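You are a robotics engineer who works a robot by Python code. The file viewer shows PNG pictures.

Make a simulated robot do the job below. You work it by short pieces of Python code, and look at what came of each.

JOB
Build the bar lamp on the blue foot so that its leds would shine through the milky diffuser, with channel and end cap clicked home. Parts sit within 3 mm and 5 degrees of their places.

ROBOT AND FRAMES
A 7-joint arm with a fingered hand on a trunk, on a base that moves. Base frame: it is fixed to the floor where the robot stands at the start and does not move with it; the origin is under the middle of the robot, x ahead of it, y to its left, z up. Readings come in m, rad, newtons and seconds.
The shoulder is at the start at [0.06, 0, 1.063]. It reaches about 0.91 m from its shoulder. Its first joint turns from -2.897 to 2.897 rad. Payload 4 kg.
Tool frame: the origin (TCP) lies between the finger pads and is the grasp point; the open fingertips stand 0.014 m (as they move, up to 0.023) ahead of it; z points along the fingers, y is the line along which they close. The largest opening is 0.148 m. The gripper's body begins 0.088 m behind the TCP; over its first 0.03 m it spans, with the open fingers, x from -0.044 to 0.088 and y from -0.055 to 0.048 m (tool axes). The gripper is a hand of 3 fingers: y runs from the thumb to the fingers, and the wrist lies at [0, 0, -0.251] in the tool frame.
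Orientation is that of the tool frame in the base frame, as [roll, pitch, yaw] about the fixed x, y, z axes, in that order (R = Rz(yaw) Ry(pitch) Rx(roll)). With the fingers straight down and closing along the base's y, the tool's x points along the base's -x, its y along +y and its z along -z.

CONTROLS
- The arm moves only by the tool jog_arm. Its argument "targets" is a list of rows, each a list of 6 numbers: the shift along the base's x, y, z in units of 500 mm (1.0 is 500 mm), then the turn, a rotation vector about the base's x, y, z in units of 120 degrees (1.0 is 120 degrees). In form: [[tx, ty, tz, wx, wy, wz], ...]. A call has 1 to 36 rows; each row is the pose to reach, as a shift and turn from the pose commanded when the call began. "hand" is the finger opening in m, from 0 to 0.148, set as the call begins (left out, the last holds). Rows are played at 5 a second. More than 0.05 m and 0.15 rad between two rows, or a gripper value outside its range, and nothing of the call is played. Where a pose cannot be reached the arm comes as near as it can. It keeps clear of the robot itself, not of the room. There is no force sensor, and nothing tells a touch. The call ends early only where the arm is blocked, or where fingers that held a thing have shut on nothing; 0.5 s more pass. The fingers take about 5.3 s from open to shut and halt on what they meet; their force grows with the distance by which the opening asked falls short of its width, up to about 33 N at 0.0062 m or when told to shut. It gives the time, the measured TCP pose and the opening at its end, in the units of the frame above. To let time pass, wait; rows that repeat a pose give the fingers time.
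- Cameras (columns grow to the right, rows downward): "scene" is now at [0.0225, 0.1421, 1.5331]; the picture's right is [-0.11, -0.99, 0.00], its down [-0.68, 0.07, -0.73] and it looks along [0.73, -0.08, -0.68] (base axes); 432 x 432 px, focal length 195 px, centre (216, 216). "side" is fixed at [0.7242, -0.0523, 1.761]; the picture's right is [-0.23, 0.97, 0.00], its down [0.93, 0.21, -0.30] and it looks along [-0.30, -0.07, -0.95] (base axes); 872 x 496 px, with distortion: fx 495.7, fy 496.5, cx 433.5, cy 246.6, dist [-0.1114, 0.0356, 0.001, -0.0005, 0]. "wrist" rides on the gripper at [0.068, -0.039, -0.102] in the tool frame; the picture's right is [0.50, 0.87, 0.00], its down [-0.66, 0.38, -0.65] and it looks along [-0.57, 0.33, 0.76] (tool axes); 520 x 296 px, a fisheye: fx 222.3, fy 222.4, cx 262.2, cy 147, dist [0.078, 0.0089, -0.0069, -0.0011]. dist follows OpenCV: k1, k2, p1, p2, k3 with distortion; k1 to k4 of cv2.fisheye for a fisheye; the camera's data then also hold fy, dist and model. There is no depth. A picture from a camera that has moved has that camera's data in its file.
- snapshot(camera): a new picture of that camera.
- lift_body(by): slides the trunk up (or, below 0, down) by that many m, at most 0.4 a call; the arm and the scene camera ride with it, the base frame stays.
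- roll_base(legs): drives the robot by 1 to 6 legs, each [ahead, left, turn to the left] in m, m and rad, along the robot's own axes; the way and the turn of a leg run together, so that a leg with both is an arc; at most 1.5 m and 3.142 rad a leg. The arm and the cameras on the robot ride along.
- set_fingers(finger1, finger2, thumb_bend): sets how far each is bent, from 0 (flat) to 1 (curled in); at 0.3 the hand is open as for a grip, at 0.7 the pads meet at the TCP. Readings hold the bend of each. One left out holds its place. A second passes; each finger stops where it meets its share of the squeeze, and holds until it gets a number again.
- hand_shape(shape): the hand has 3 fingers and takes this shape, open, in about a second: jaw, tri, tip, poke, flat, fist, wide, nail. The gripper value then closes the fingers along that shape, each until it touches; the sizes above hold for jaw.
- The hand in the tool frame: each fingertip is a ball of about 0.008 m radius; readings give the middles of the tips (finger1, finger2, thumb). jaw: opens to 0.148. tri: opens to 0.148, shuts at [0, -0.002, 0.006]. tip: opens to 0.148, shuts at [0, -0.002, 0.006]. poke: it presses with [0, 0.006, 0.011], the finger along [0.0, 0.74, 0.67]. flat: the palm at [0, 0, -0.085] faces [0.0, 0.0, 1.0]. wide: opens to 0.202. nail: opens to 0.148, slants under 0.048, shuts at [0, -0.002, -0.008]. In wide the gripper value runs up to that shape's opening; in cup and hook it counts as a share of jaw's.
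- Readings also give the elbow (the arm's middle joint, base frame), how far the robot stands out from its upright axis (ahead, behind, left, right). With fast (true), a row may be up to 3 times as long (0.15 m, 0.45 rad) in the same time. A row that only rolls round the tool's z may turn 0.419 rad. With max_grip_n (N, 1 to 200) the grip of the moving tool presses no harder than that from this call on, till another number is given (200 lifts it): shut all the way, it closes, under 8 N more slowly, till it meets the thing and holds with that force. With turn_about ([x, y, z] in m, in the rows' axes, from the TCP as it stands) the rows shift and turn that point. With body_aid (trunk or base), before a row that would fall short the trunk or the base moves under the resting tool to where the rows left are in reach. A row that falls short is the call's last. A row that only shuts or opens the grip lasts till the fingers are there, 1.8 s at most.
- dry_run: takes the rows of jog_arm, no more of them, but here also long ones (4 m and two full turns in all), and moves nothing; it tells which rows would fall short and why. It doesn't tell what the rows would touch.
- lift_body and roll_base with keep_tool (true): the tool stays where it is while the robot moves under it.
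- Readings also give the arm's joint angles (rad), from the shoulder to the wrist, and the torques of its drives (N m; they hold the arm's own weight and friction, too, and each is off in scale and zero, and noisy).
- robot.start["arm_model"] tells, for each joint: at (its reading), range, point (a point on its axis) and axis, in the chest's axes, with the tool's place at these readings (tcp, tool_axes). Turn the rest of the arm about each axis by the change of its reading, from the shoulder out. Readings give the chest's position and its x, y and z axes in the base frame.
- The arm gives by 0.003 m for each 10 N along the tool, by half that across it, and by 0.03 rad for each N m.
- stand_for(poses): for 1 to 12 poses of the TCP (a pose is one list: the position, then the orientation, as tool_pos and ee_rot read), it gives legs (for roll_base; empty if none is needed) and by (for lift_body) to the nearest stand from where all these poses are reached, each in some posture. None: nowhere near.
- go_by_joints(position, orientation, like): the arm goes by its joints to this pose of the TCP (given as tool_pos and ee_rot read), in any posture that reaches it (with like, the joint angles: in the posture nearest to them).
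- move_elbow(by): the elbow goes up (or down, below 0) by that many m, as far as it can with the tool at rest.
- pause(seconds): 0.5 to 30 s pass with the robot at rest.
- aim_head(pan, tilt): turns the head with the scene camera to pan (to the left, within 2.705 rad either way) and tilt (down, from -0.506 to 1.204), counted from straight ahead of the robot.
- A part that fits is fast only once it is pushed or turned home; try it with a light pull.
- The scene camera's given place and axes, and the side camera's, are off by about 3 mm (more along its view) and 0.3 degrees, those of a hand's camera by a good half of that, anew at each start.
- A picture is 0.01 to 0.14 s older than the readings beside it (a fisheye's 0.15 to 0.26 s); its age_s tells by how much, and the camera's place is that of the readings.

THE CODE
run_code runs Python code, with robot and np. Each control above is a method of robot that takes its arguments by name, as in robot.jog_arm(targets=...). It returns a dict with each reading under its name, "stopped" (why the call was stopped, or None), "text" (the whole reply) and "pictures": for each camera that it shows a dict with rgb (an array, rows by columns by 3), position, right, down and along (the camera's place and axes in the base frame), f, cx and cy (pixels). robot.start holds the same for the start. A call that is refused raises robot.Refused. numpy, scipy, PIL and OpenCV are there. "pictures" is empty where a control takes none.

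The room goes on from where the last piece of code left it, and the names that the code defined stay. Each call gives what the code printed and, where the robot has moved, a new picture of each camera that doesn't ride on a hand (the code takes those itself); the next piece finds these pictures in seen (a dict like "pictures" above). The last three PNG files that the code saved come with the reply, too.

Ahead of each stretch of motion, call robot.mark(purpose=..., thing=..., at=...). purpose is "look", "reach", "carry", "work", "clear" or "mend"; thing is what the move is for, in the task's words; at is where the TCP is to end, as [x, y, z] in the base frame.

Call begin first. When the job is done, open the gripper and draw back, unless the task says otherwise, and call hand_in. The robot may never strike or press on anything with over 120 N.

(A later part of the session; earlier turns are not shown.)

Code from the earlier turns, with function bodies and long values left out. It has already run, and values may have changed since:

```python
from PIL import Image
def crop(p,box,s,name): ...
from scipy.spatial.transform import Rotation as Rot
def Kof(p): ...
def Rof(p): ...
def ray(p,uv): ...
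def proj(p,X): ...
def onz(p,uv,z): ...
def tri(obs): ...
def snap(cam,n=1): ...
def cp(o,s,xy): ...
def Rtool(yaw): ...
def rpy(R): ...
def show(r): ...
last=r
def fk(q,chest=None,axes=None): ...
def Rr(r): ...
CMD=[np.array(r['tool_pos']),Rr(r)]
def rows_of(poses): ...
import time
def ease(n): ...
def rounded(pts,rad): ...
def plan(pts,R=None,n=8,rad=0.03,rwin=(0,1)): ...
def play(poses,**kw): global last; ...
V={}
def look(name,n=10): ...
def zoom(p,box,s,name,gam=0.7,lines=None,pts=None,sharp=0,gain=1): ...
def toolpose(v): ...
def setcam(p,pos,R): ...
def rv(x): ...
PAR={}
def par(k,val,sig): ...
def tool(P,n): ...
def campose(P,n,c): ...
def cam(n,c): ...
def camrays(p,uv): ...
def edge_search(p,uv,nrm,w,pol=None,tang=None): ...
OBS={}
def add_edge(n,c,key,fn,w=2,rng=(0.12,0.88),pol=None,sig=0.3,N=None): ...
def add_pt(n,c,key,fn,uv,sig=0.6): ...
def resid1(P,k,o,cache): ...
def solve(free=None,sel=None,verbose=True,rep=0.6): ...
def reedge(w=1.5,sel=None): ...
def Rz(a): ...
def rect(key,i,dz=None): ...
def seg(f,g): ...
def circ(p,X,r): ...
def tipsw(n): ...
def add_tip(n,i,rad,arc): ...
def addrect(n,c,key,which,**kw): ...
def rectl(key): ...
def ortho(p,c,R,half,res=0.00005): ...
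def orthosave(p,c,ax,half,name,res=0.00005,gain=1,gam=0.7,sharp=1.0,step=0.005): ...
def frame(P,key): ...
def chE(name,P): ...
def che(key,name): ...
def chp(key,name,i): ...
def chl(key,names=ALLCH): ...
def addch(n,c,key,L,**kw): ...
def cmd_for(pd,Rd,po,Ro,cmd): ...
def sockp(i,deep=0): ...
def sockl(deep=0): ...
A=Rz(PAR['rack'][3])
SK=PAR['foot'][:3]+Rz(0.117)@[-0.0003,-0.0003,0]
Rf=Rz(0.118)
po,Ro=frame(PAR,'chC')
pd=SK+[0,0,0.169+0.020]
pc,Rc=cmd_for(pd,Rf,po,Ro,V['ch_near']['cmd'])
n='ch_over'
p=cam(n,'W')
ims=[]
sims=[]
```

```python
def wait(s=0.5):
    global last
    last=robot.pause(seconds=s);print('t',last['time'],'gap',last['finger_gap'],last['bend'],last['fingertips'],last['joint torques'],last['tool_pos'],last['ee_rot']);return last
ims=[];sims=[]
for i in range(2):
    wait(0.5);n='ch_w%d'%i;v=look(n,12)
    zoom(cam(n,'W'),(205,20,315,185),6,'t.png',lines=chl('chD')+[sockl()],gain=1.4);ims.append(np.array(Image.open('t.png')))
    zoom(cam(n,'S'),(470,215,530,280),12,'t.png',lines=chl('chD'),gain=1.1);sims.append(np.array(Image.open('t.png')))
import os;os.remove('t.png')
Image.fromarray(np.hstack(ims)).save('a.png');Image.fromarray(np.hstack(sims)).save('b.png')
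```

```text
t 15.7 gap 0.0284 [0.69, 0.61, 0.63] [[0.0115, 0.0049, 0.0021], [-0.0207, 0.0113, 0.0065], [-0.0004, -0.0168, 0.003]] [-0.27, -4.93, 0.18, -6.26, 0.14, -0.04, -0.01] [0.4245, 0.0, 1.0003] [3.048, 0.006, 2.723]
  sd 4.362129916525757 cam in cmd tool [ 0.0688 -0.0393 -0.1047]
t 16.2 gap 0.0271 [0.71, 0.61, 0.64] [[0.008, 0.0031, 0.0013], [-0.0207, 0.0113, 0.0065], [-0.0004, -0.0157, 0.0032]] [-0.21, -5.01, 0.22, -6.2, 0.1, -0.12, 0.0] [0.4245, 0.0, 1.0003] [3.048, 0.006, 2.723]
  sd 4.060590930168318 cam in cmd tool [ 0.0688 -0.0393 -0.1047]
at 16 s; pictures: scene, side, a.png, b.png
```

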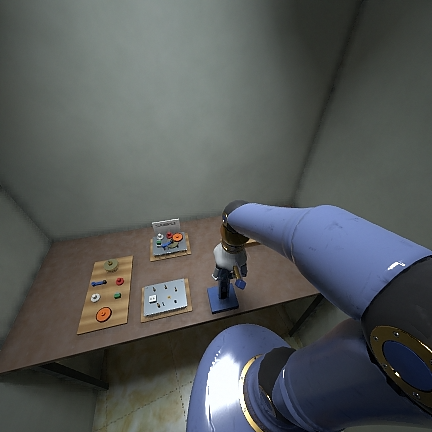

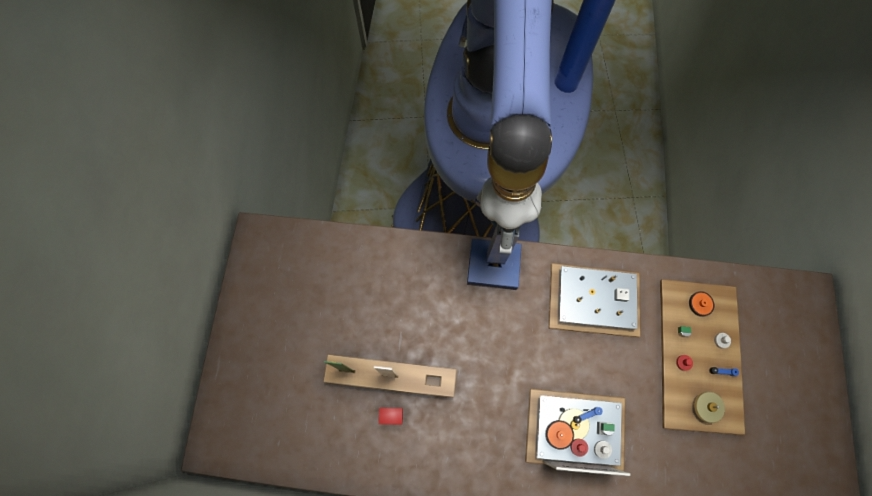

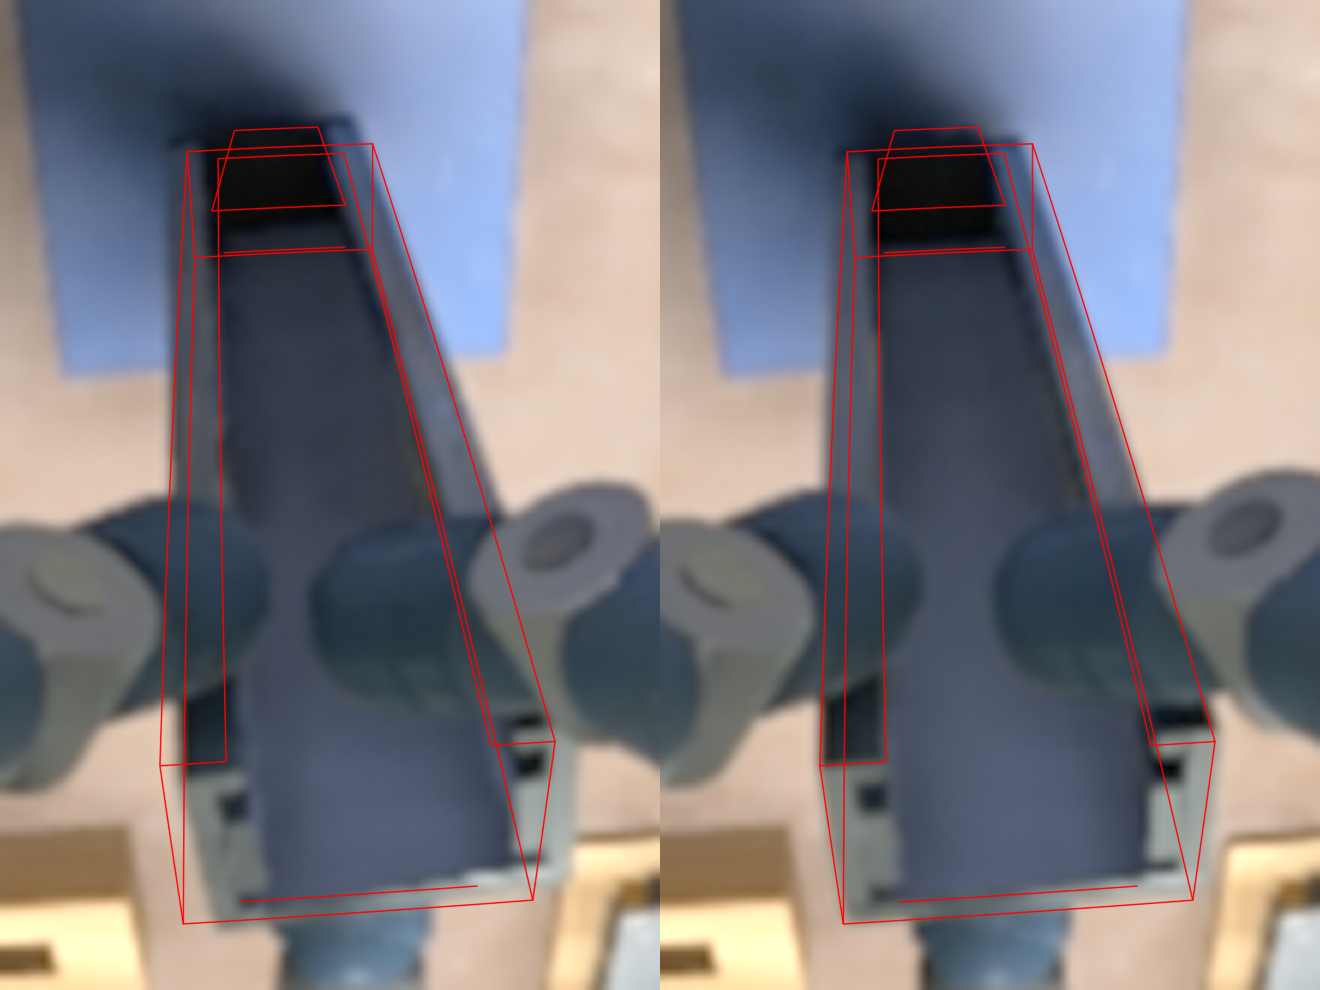

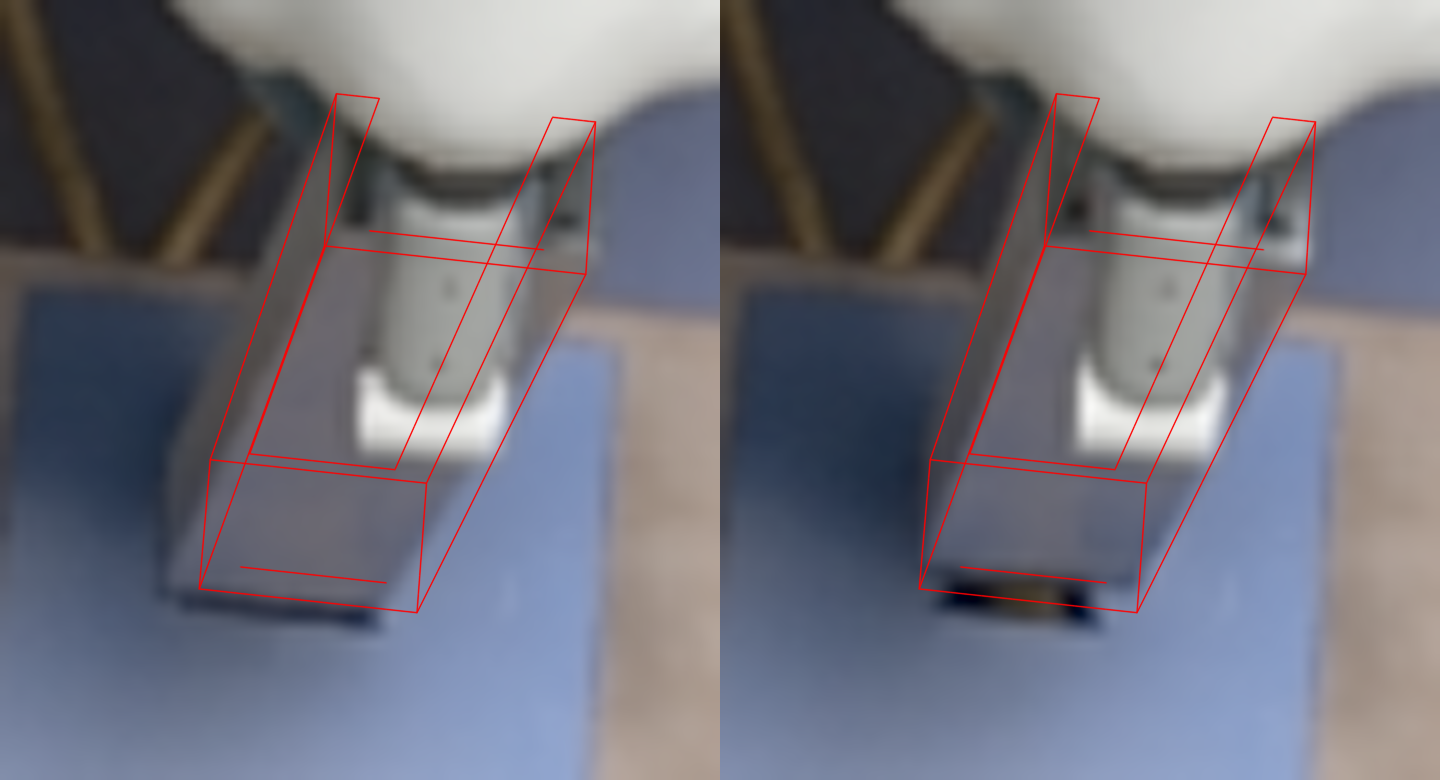

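```python
def two(n,key,box=(205,20,315,185),sbox=(470,215,530,280)):
    zoom(cam(n,'W'),box,6,'a.png',lines=chl(key)+[sockl(),rectl('foot')],gain=1.4)
    zoom(cam(n,'S'),sbox,12,'b.png',lines=chl(key),gain=1.1)
robot.mark(purpose='mend',thing='channel',at=list(CMD[0]))
r=play([(CMD[0],CMD[1])],hand=0.0,max_grip_n=10)
n='ch_w2';v=look(n,16);two(n,'chD')
```

```text
t 16.6 cmd [ 0.4257 -0.0007  0.9991] meas-cmd mm [-1.1931  0.6562  1.2198] fk-cmd [-0.9321  0.5195  1.0118] rot err mrad [-6.47   -3.0806  0.5619]
  gap 0.0272 tips [[0.0113, 0.0036, 0.0018], [-0.0207, 0.0113, 0.0065], [-0.0004, -0.0157, 0.0032]] bend [0.7, 0.61, 0.63] 
  q [-0.393, -0.171, -0.162, 2.332, 0.056, 0.916, -0.951] tau [-0.24, -5.11, 0.17, -6.24, 0.1, -0.08, -0.01] chest [0.0914, -0.0782, 1.0618]
  sd 3.9767095935790624 cam in cmd tool [ 0.0688 -0.0393 -0.1047]
at 17 s; pictures: scene, side, a.png, b.png
```

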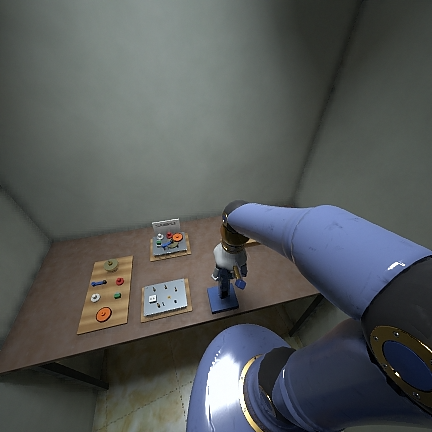

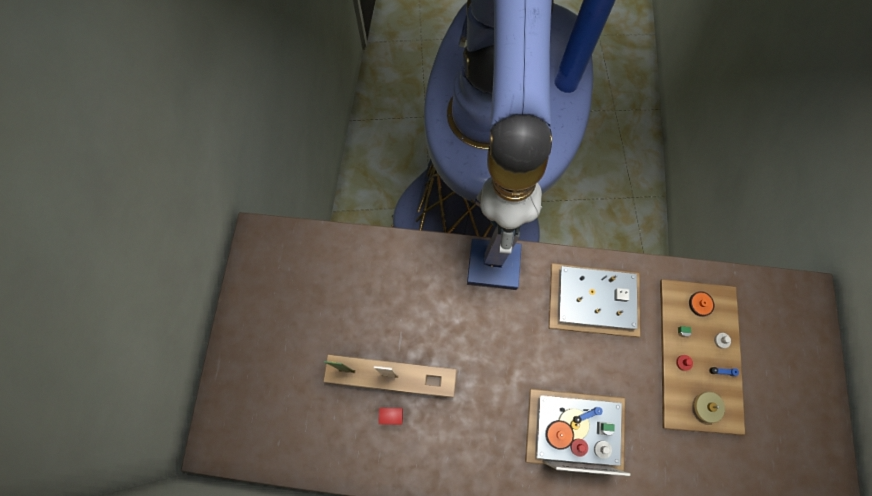

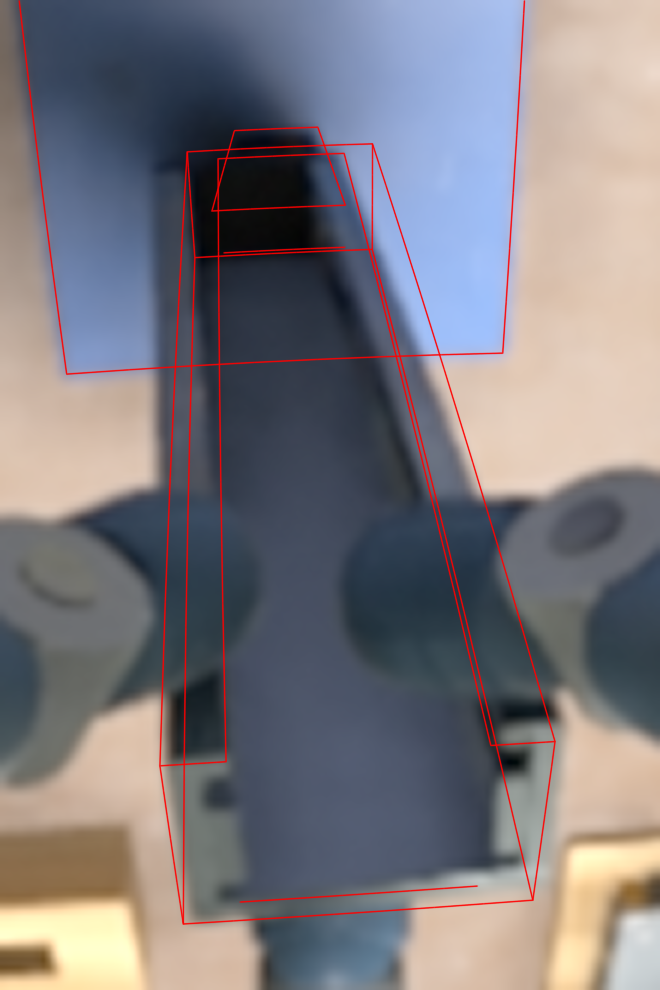

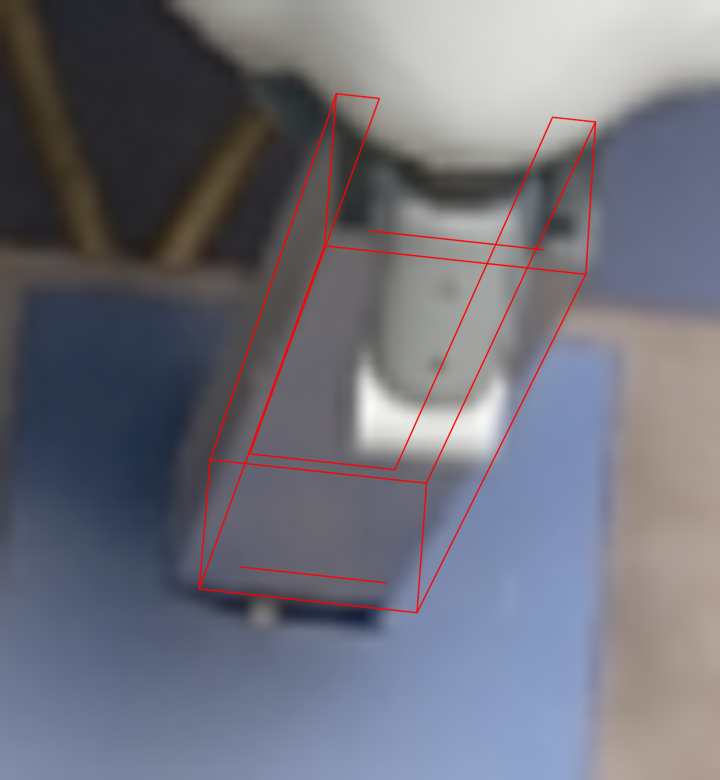

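```python
wait(0.8);n='ch_w3';v=look(n,16);two(n,'chD')
p=cam(n,'W');zoom(p,(205,20,315,185),6,'a.png',lines=chl('chD')+[sockl(),rectl('foot')]+[circ(p,X,0.0084) for X in tipsw(n)],gain=1.4)
```

```text
t 17.4 gap 0.0272 [0.7, 0.61, 0.63] [[0.0099, 0.0027, 0.0023], [-0.0207, 0.0113, 0.0065], [-0.0004, -0.0157, 0.0032]] [-0.26, -4.98, 0.21, -6.19, 0.11, -0.09, -0.01] [0.4245, 0.0, 1.0003] [3.048, 0.006, 2.723]
  sd 2.879122004621698 cam in cmd tool [ 0.0688 -0.0393 -0.1047]
at 17 s; pictures: scene, side, b.png, a.png
```

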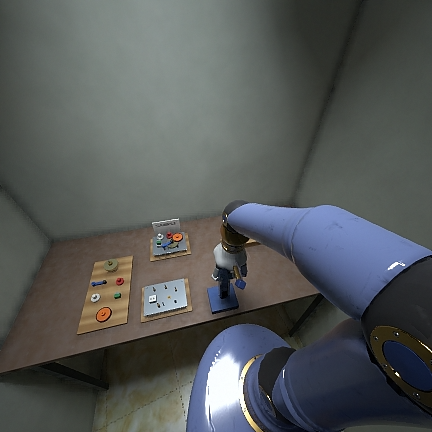

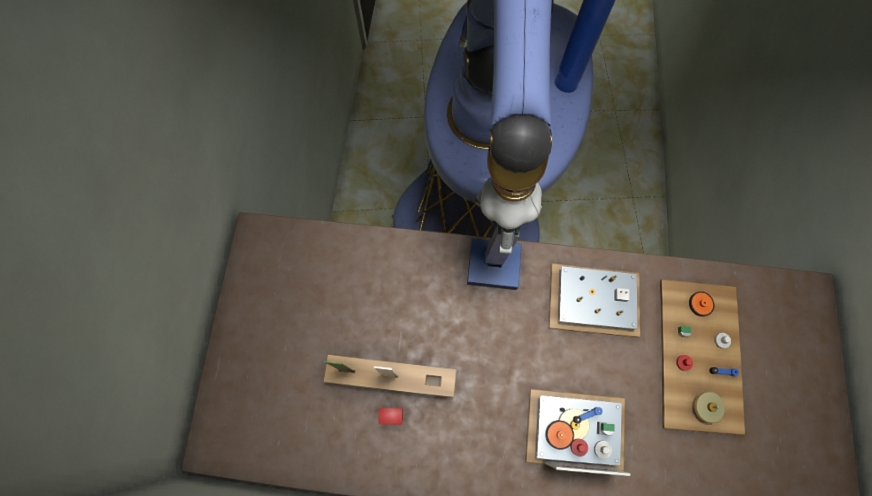

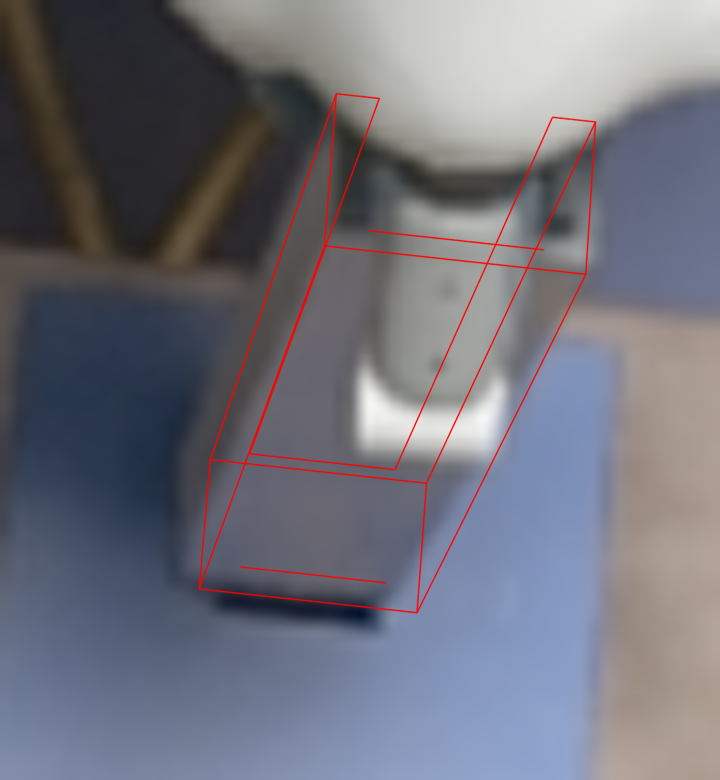

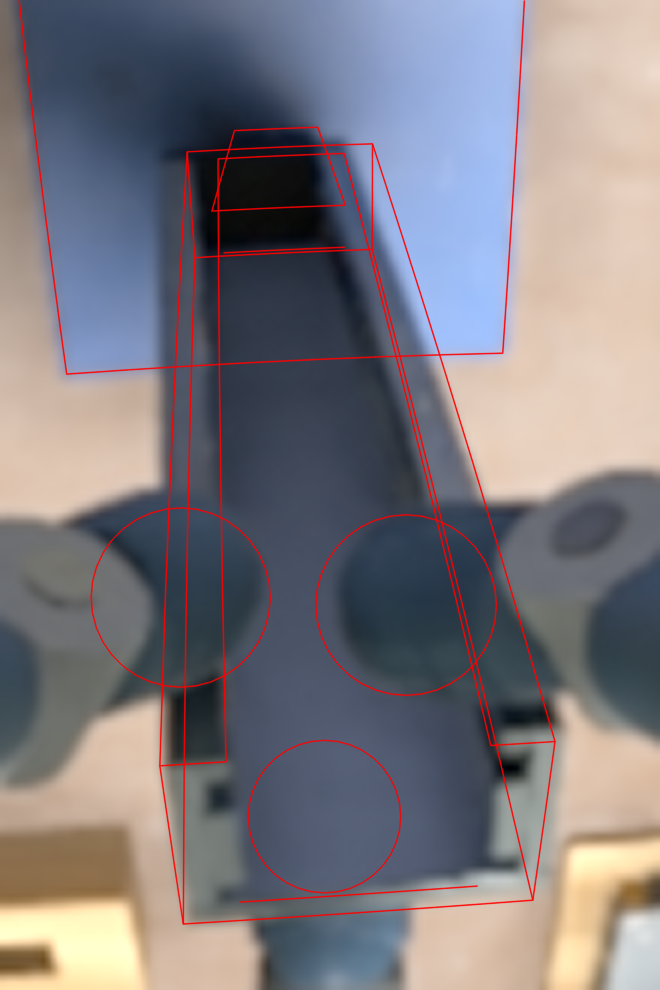

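```python
for k in ('t_ch_over','t_ch_w0','t_ch_w1','t_ch_w2'): PAR.pop(k,None);V[k[2:]].pop('tp',None)
def bottom(key,extra=0.0):
    p,R=frame(PAR,key);return p+R@[0,0,-PAR['chd'][4]-PAR['chd'][5]-extra]
def fitch(n,key,init,wp=None):
    par(key,init,[.01]*3+[.2,.2,.2]);sel=lambda k:k[0]==n
    tool(PAR,n)
    if wp:
        for i,((nm,j),q) in enumerate(zip([('tR',0),('tL',0),('tL',1),('tR',1),('bF',0),('bF',1)],wp)): add_pt(n,'W','p%d'%i,chp(key,nm,j),q,1.5)
        solve([key],sel,verbose=False)
    addrect(n,'W','foot',[0,1,(2,.03,.2),(2,.85,.97),3],pol=[-1,0.3,1.6])
    addch(n,'W',key,[('tB',.35,.65),'tBi','tFL','tFR',('vFL',.25,.95),('vFR',.2,.4),('vFL',.005,.03),('vFR',.005,.03),'fB',('bF',.85,.97)],sig=0.35)
    addch(n,'S',key,[('vBL',.6,.95),('vBR',.1,.9),('vFR',.3,.9),('tB',.03,.15)],sig=0.35)
    for i in range(6): OBS.pop((n,'W','p%d'%i),None)
    solve([key,'t_'+n],sel,verbose=False);reedge(sel=sel);solve([key,'t_'+n],sel)
    print('peg end - socket (foot axes) mm',(bottom(key,0.014)-SK)@Rf*1e3)
n='ch_w3'
fitch(n,'chE_',PAR['chD'],[cp((205,20),6,q) for q in [(168,760),(562,722),(545,892),(192,922),(162,153),(345,140)]])
two(n,'chE_')
```

```text
chE_ [ 432.38    3.11 1012.77  -32.25   -8.36  139.83] +- [0.22 0.19 0.32 1.86 1.5  6.1 ]
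t_ch_w3 [-0.3  -0.12 -0.44 -0.09  0.11 -0.04] +- [0.19 0.17 0.31 0.66 0.66 0.69]
cost 27.525998198133795 19
peg end - socket (foot axes) mm [-1.2573 -5.3109  6.8682]
at 17 s; pictures: a.png, b.png
```

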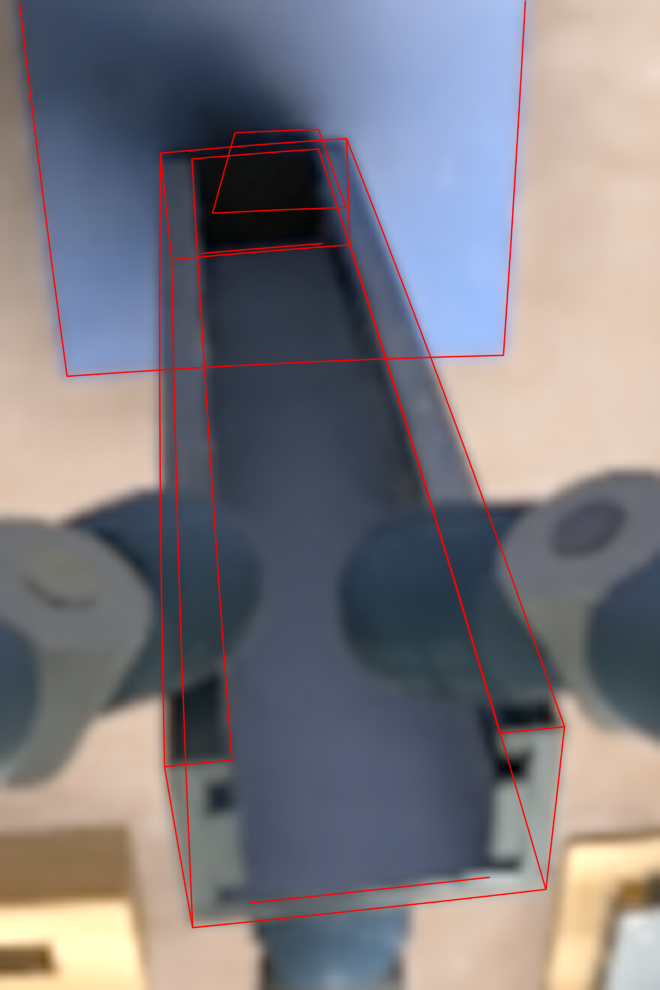

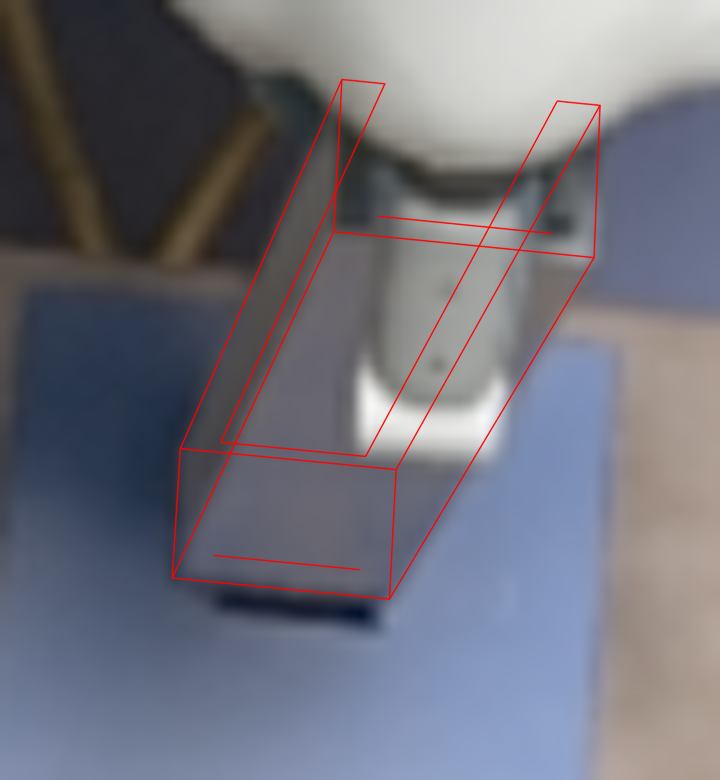

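```python
po,Ro=frame(PAR,'chE_');pe=bottom('chE_',0.014)
pc,Rc=cmd_for(SK+[0,0,0.002],Rz(0.118-PAR['chE_'][5])@Ro,pe,Ro,V[n]['cmd'])
robot.mark(purpose='carry',thing='channel',at=list(pc))
r=play(plan([pc+[0,0,0.002],pc],Rc,n=4,rad=0.004))
n='ch_m';v=look(n,20)
D=Rz(0.118-PAR['chE_'][5]);p0=SK+[0,0,0.002]+D@(po-pe)
fitch(n,'chF',list(p0)+list(PAR['chE_'][3:5])+[0.118]);two(n,'chF')
```

```text
t 18.4 cmd [0.4264 0.0049 0.9942] meas-cmd mm [-0.065   0.4555  0.788 ] fk-cmd [-1.4005  0.9859 -0.2784] rot err mrad [ 0.1191 -0.5494 -0.5944]
  gap 0.0272 tips [[0.0099, 0.0027, 0.0023], [-0.0207, 0.0113, 0.0065], [-0.0004, -0.0157, 0.0032]] bend [0.7, 0.61, 0.63] 
  q [-0.398, -0.155, -0.152, 2.339, 0.066, 0.894, -0.923] tau [-0.3, -5.57, 0.28, -6.0, 0.16, -0.15, 0.02] chest [0.0915, -0.0781, 1.0618]
  sd 4.860731395555692 cam in cmd tool [ 0.0682 -0.0387 -0.1022]
chF [ 434.27    7.92 1007.14  -27.33   -6.31  117.96] +- [0.23 0.19 0.33 1.87 1.51 6.12]
t_ch_m [-0.01 -1.07  0.26 -0.7  -0.3   0.07] +- [0.18 0.17 0.31 0.66 0.66 0.69]
cost 36.24668602061291 19
peg end - socket (foot axes) mm [0.9246 0.1872 1.2051]
at 18 s; pictures: scene, side, a.png, b.png
```

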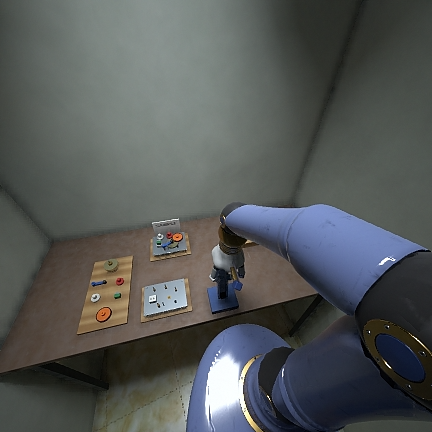

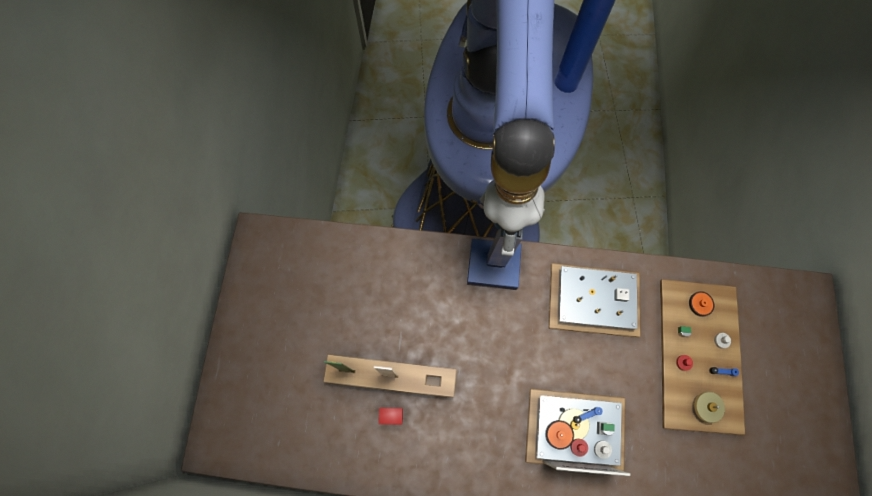

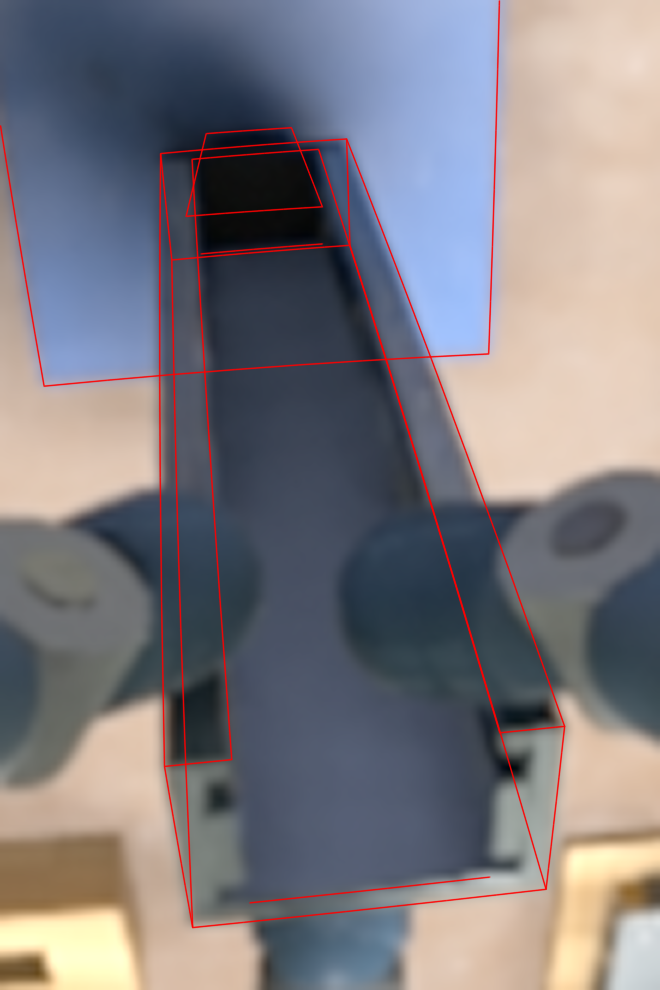

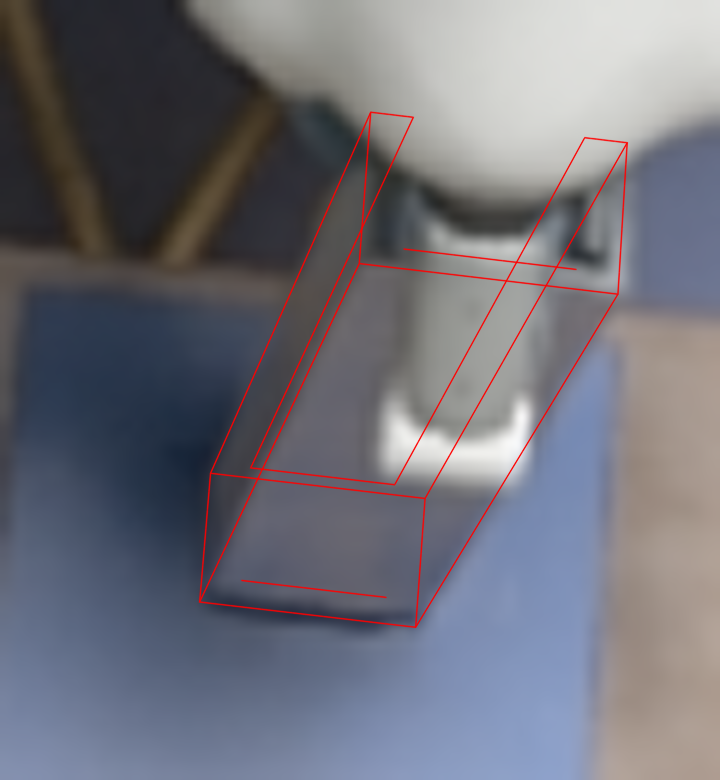

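```python
d=Rf@[-0.0010,-0.0001,0];pc=CMD[0]+d+[0,0,-0.007]
robot.mark(purpose='carry',thing='channel',at=list(pc))
r=play([(CMD[0]+d+[0,0,-z],CMD[1]) for z in (0.0,0.001,0.003,0.0055,0.007)])
n='ch_i1';v=look(n,20)
fitch(n,'chG',PAR['chF']+np.r_[d+[0,0,-0.007],0,0,0]);two(n,'chG')
```

```text
t 19.7 cmd [0.4254 0.0047 0.9872] meas-cmd mm [-0.1838 -0.5275 -0.612 ] fk-cmd [-0.2477  0.5208  0.4203] rot err mrad [-1.1122 -5.4975 -0.5902]
  gap 0.0272 tips [[0.0115, 0.0045, 0.0014], [-0.0207, 0.0113, 0.0065], [-0.0004, -0.0157, 0.0032]] bend [0.7, 0.61, 0.63] 
  q [-0.396, -0.147, -0.154, 2.354, 0.07, 0.867, -0.93] tau [-0.28, -5.35, 0.23, -5.84, 0.12, -0.15, 0.0] chest [0.0914, -0.0782, 1.0618]
  sd 3.80849427702271 cam in cmd tool [ 0.0672 -0.0407 -0.1012]
no edge ch_i1 W chG_tFL_0.15
chG [433.18   8.21 999.36 -32.35 -10.54 119.67] +- [0.24 0.19 0.32 1.83 1.73 8.81]
t_ch_i1 [-0.12  0.7   0.43  0.4  -0.19 -0.08] +- [0.18 0.17 0.3  0.66 0.67 0.69]
cost 23.802274470152664 18
peg end - socket (foot axes) mm [ 0.5367 -0.4011 -6.537 ]
at 20 s; pictures: scene, side, a.png, b.png
```

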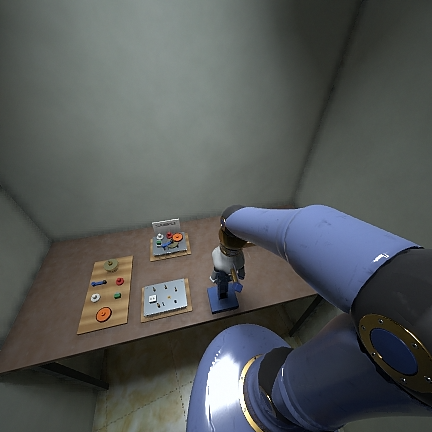

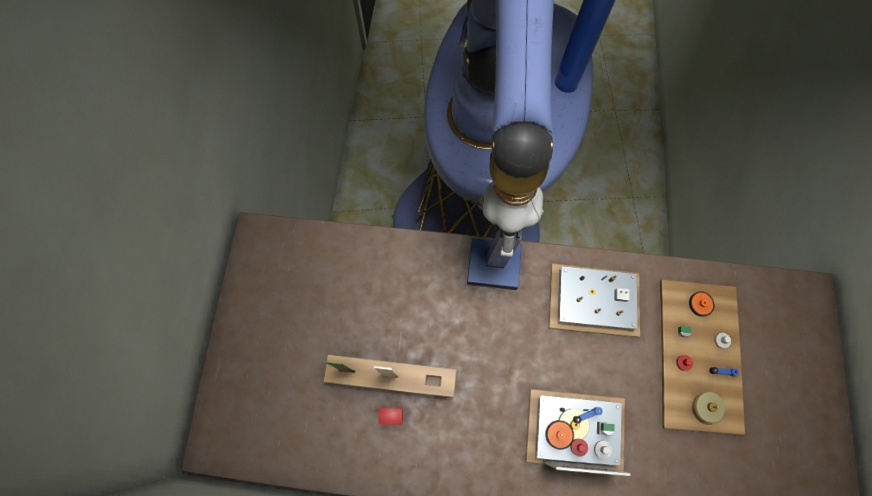

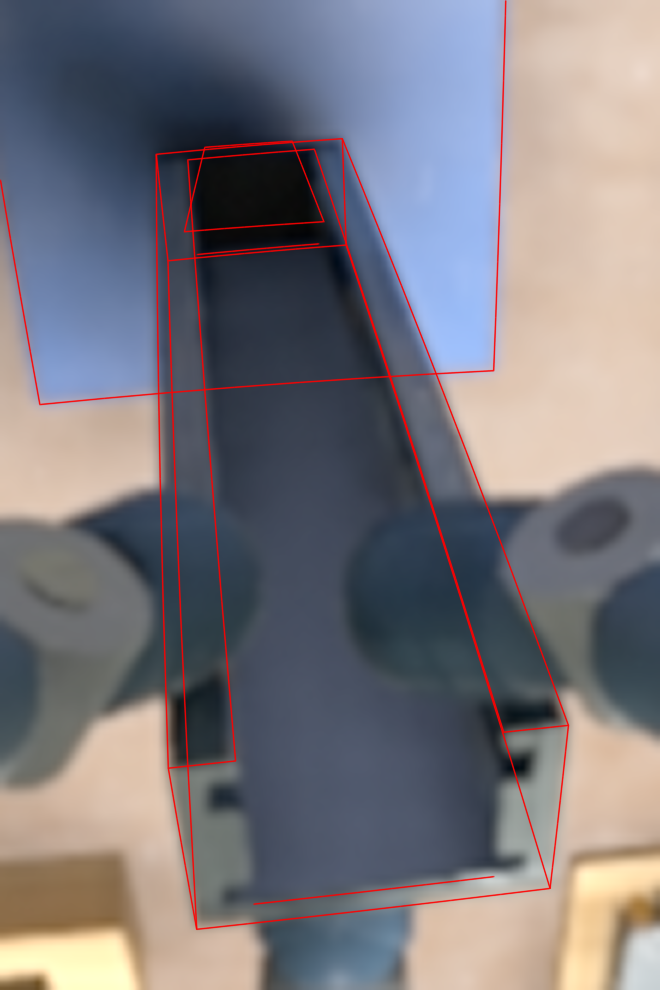

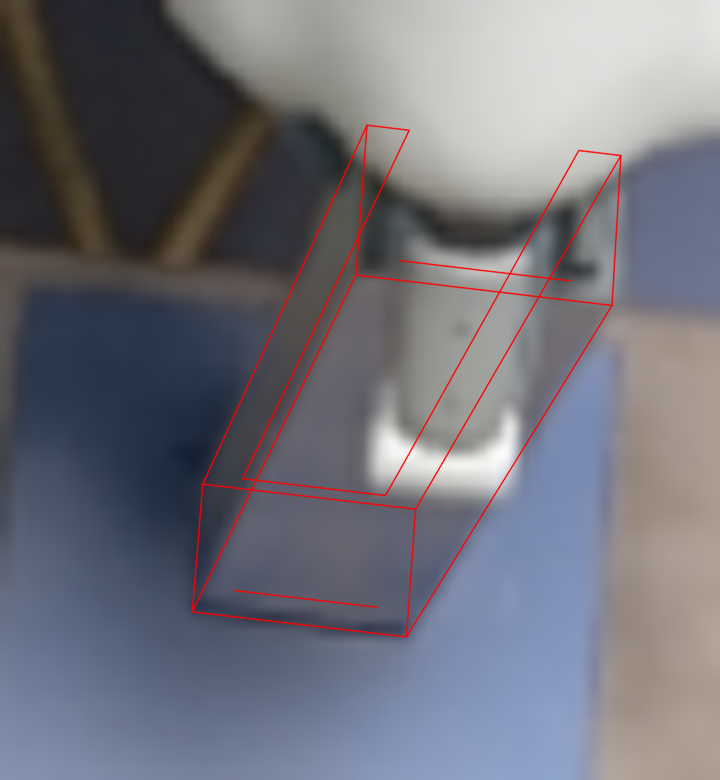

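```python
def jac(q):
    p0,R0=fk(q);J=np.zeros((6,7))
    for i in range(7):
        qq=np.array(q,float);qq[i]+=1e-5;p,R=fk(qq);J[:3,i]=(p-p0)/1e-5;J[3:,i]=Rot.from_matrix(R@R0.T).as_rotvec()/1e-5
    return J
def force(r,ref):
    J=jac(r['joint angles']);dt=np.array(r['joint torques'])-np.array(ref['joint torques']);w=np.array([1,1,1,1.5,3,3,3])
    F=np.linalg.lstsq(-(J[:3].T*w[:,None]),dt*w,rcond=None)[0];print('  force on tool N',np.round(F,1));return F
REF=dict(last)
po,Ro=frame(PAR,'chG');pe=bottom('chG',0.010)
c0=SK+Rf@[0.0003,-0.0002,0]
pm,Rc=cmd_for(np.r_[c0[:2],pe[2]-0.003],Rf,pe,Ro,V[n]['cmd'])
pc=pm+[0,0,-0.0065]
robot.mark(purpose='work',thing='channel',at=list(pc))
r=play(plan([pm,pc],Rc,n=7,rad=0.003,rwin=(0,0.55)));force(r,REF)
n='ch_i2';v=look(n,20)
fitch(n,'chH',list(c0+[0,0,0.170])+[0,0,0.118]);two(n,'chH')
```

```text
t 21.4 cmd [ 0.4269 -0.0006  0.9778] meas-cmd mm [-0.018  -0.9921  3.6079] fk-cmd [-0.3786  0.0472  3.808 ] rot err mrad [ 3.8117 -2.6584  3.6971]
  gap 0.0285 tips [[0.0105, 0.0036, 0.0027], [-0.0199, 0.0133, 0.0058], [-0.0004, -0.0157, 0.0032]] bend [0.7, 0.62, 0.63] 
  q [-0.382, -0.131, -0.194, 2.363, 0.119, 0.852, -1.016] tau [-0.44, -2.83, 0.43, -2.03, -0.06, 0.59, 0.02] chest [0.0912, -0.0782, 1.0619]
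  force on tool N [2.7 0.1 8.9]
  sd 4.189981322601441 cam in cmd tool [ 0.0681 -0.0404 -0.1073]
no edge ch_i2 W chH_tBi_0.15
no edge ch_i2 W chH_tFL_0.15
no edge ch_i2 W chH_tFR_0.15
chH [433.96   2.43 993.59   2.01  -6.   121.52] +- [ 0.27  0.2   0.36  1.89  1.94 12.15]
t_ch_i2 [-0.45  0.21 -0.23  0.04  0.03 -0.11] +- [0.18 0.17 0.31 0.67 0.67 0.69]
cost 25.55134793558347 16
peg end - socket (foot axes) mm [  0.5493   0.0988 -12.4159]
at 21 s; pictures: scene, side, a.png, b.png
```

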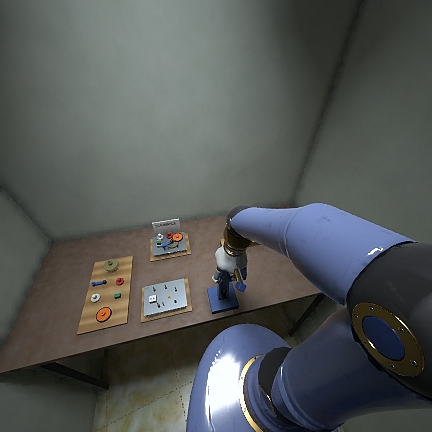

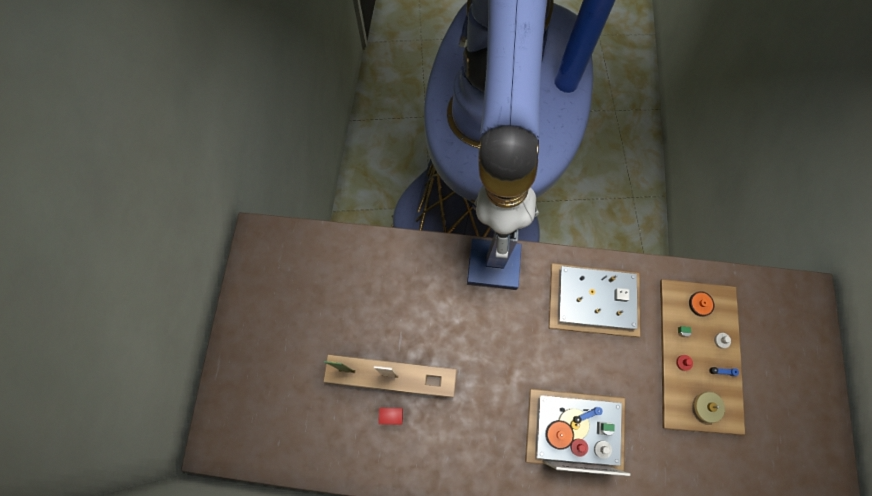

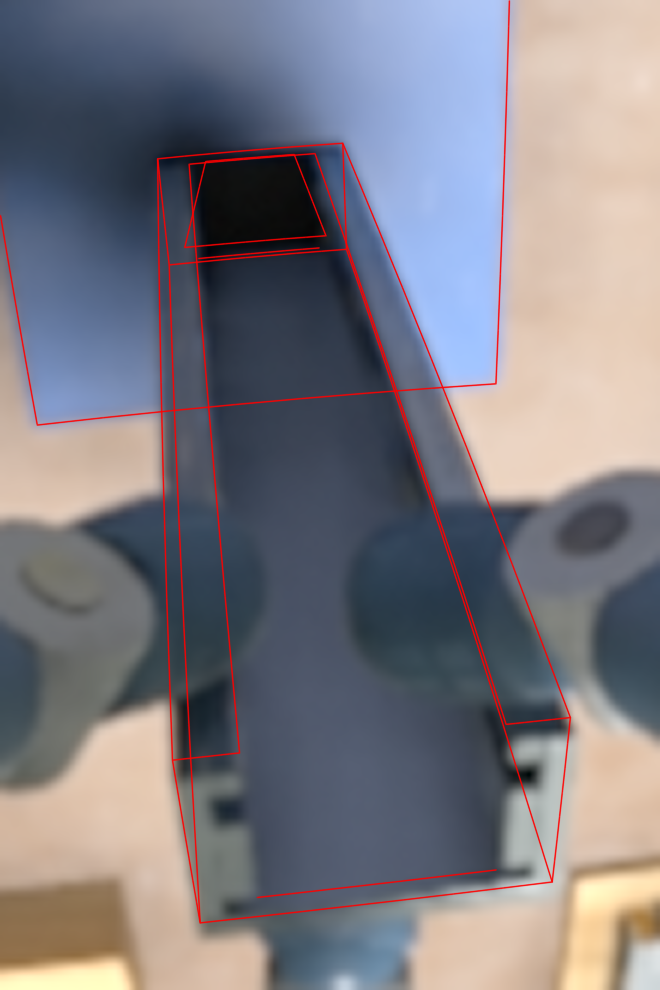

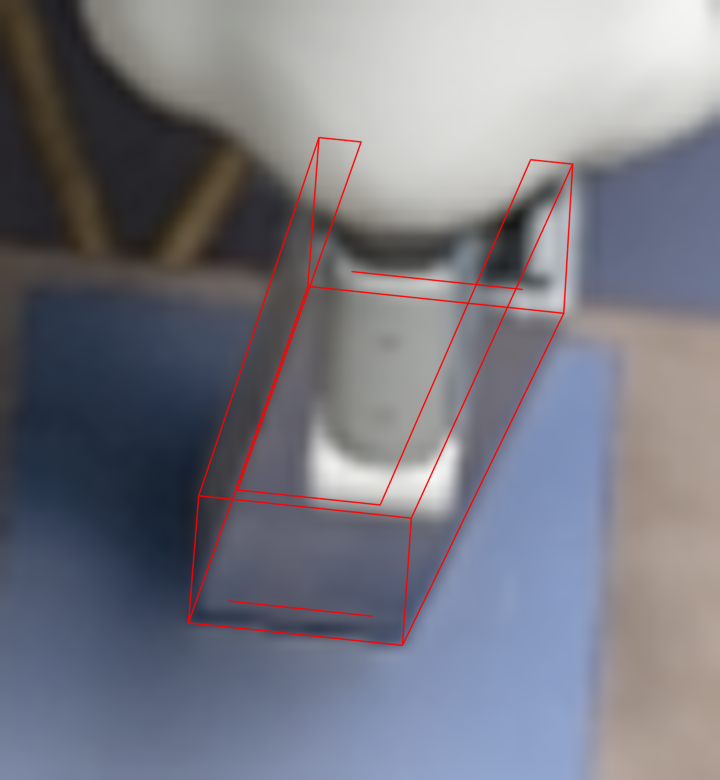

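```python
fitch(n,'chH',PAR['chH'],[cp((205,20),6,q) for q in [(170,775),(572,733),(555,895),(200,936),(160,158),(343,144)]])
pc=CMD[0]+[0,0,-0.006]
robot.mark(purpose='work',thing='channel',at=list(pc))
r=play(plan([pc],n=5),hand=0.0,max_grip_n=18);force(r,REF)
n='ch_i3';v=look(n,20)
fitch(n,'chI',PAR['chH']+[0,0,-0.002,0,0,0]);two(n,'chI',box=(205,20,315,195))
```

```text
no edge ch_i2 W chH_tBi_0.15
no edge ch_i2 W chH_tFL_0.15
no edge ch_i2 W chH_tFR_0.15
chH [433.95   2.42 993.59   1.99  -6.01 121.87] +- [ 0.28  0.2   0.36  1.9   1.94 12.16]
t_ch_i2 [-0.45  0.21 -0.24  0.02  0.03 -0.11] +- [0.18 0.17 0.31 0.67 0.67 0.69]
cost 25.883243119639147 16
peg end - socket (foot axes) mm [  0.5344   0.0876 -12.4122]
t 22.4 cmd [ 0.4269 -0.0006  0.9718] meas-cmd mm [-1.618  -1.0921  7.6079] fk-cmd [-1.8136 -0.3369  8.753 ] rot err mrad [-0.0985 -8.5638 -1.268 ]
  gap 0.0279 tips [[0.0042, 0.0033, -0.0007], [-0.0199, 0.0135, 0.0043], [0.0004, -0.0143, 0.0021]] bend [0.73, 0.62, 0.64] 
  q [-0.382, -0.129, -0.194, 2.37, 0.12, 0.838, -1.014] tau [-1.16, 0.4, 0.81, -0.97, -0.02, -0.12, -0.08] chest [0.0893, -0.0786, 1.063]
  force on tool N [-1.  -2.1 19.3]
  sd 4.040473263206149 cam in cmd tool [ 0.0687 -0.0394 -0.1101]
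no edge ch_i3 W chI_tB_0.35
no edge ch_i3 W chI_tBi_0.15
no edge ch_i3 W chI_tFL_0.15
no edge ch_i3 W chI_vFL_0.01
no edge ch_i3 S chI_tB_0.03
chI [433.49   2.97 990.47  -0.75 -15.25 120.61] +- [ 0.75  0.22  0.84  2.16  3.56 13.93]
t_ch_i3 [ 0.12 -0.13 -0.42 -0.   -0.   -0.06] +- [0.19 0.18 0.32 0.67 0.68 0.69]
  big ('ch_i3', 'W', 'foot_e3') 19 -0.37 0.55
cost 24.686757428551193 14
peg end - socket (foot axes) mm [  1.7627  -0.0032 -15.512 ]
at 22 s; pictures: scene, side, a.png, b.png
```

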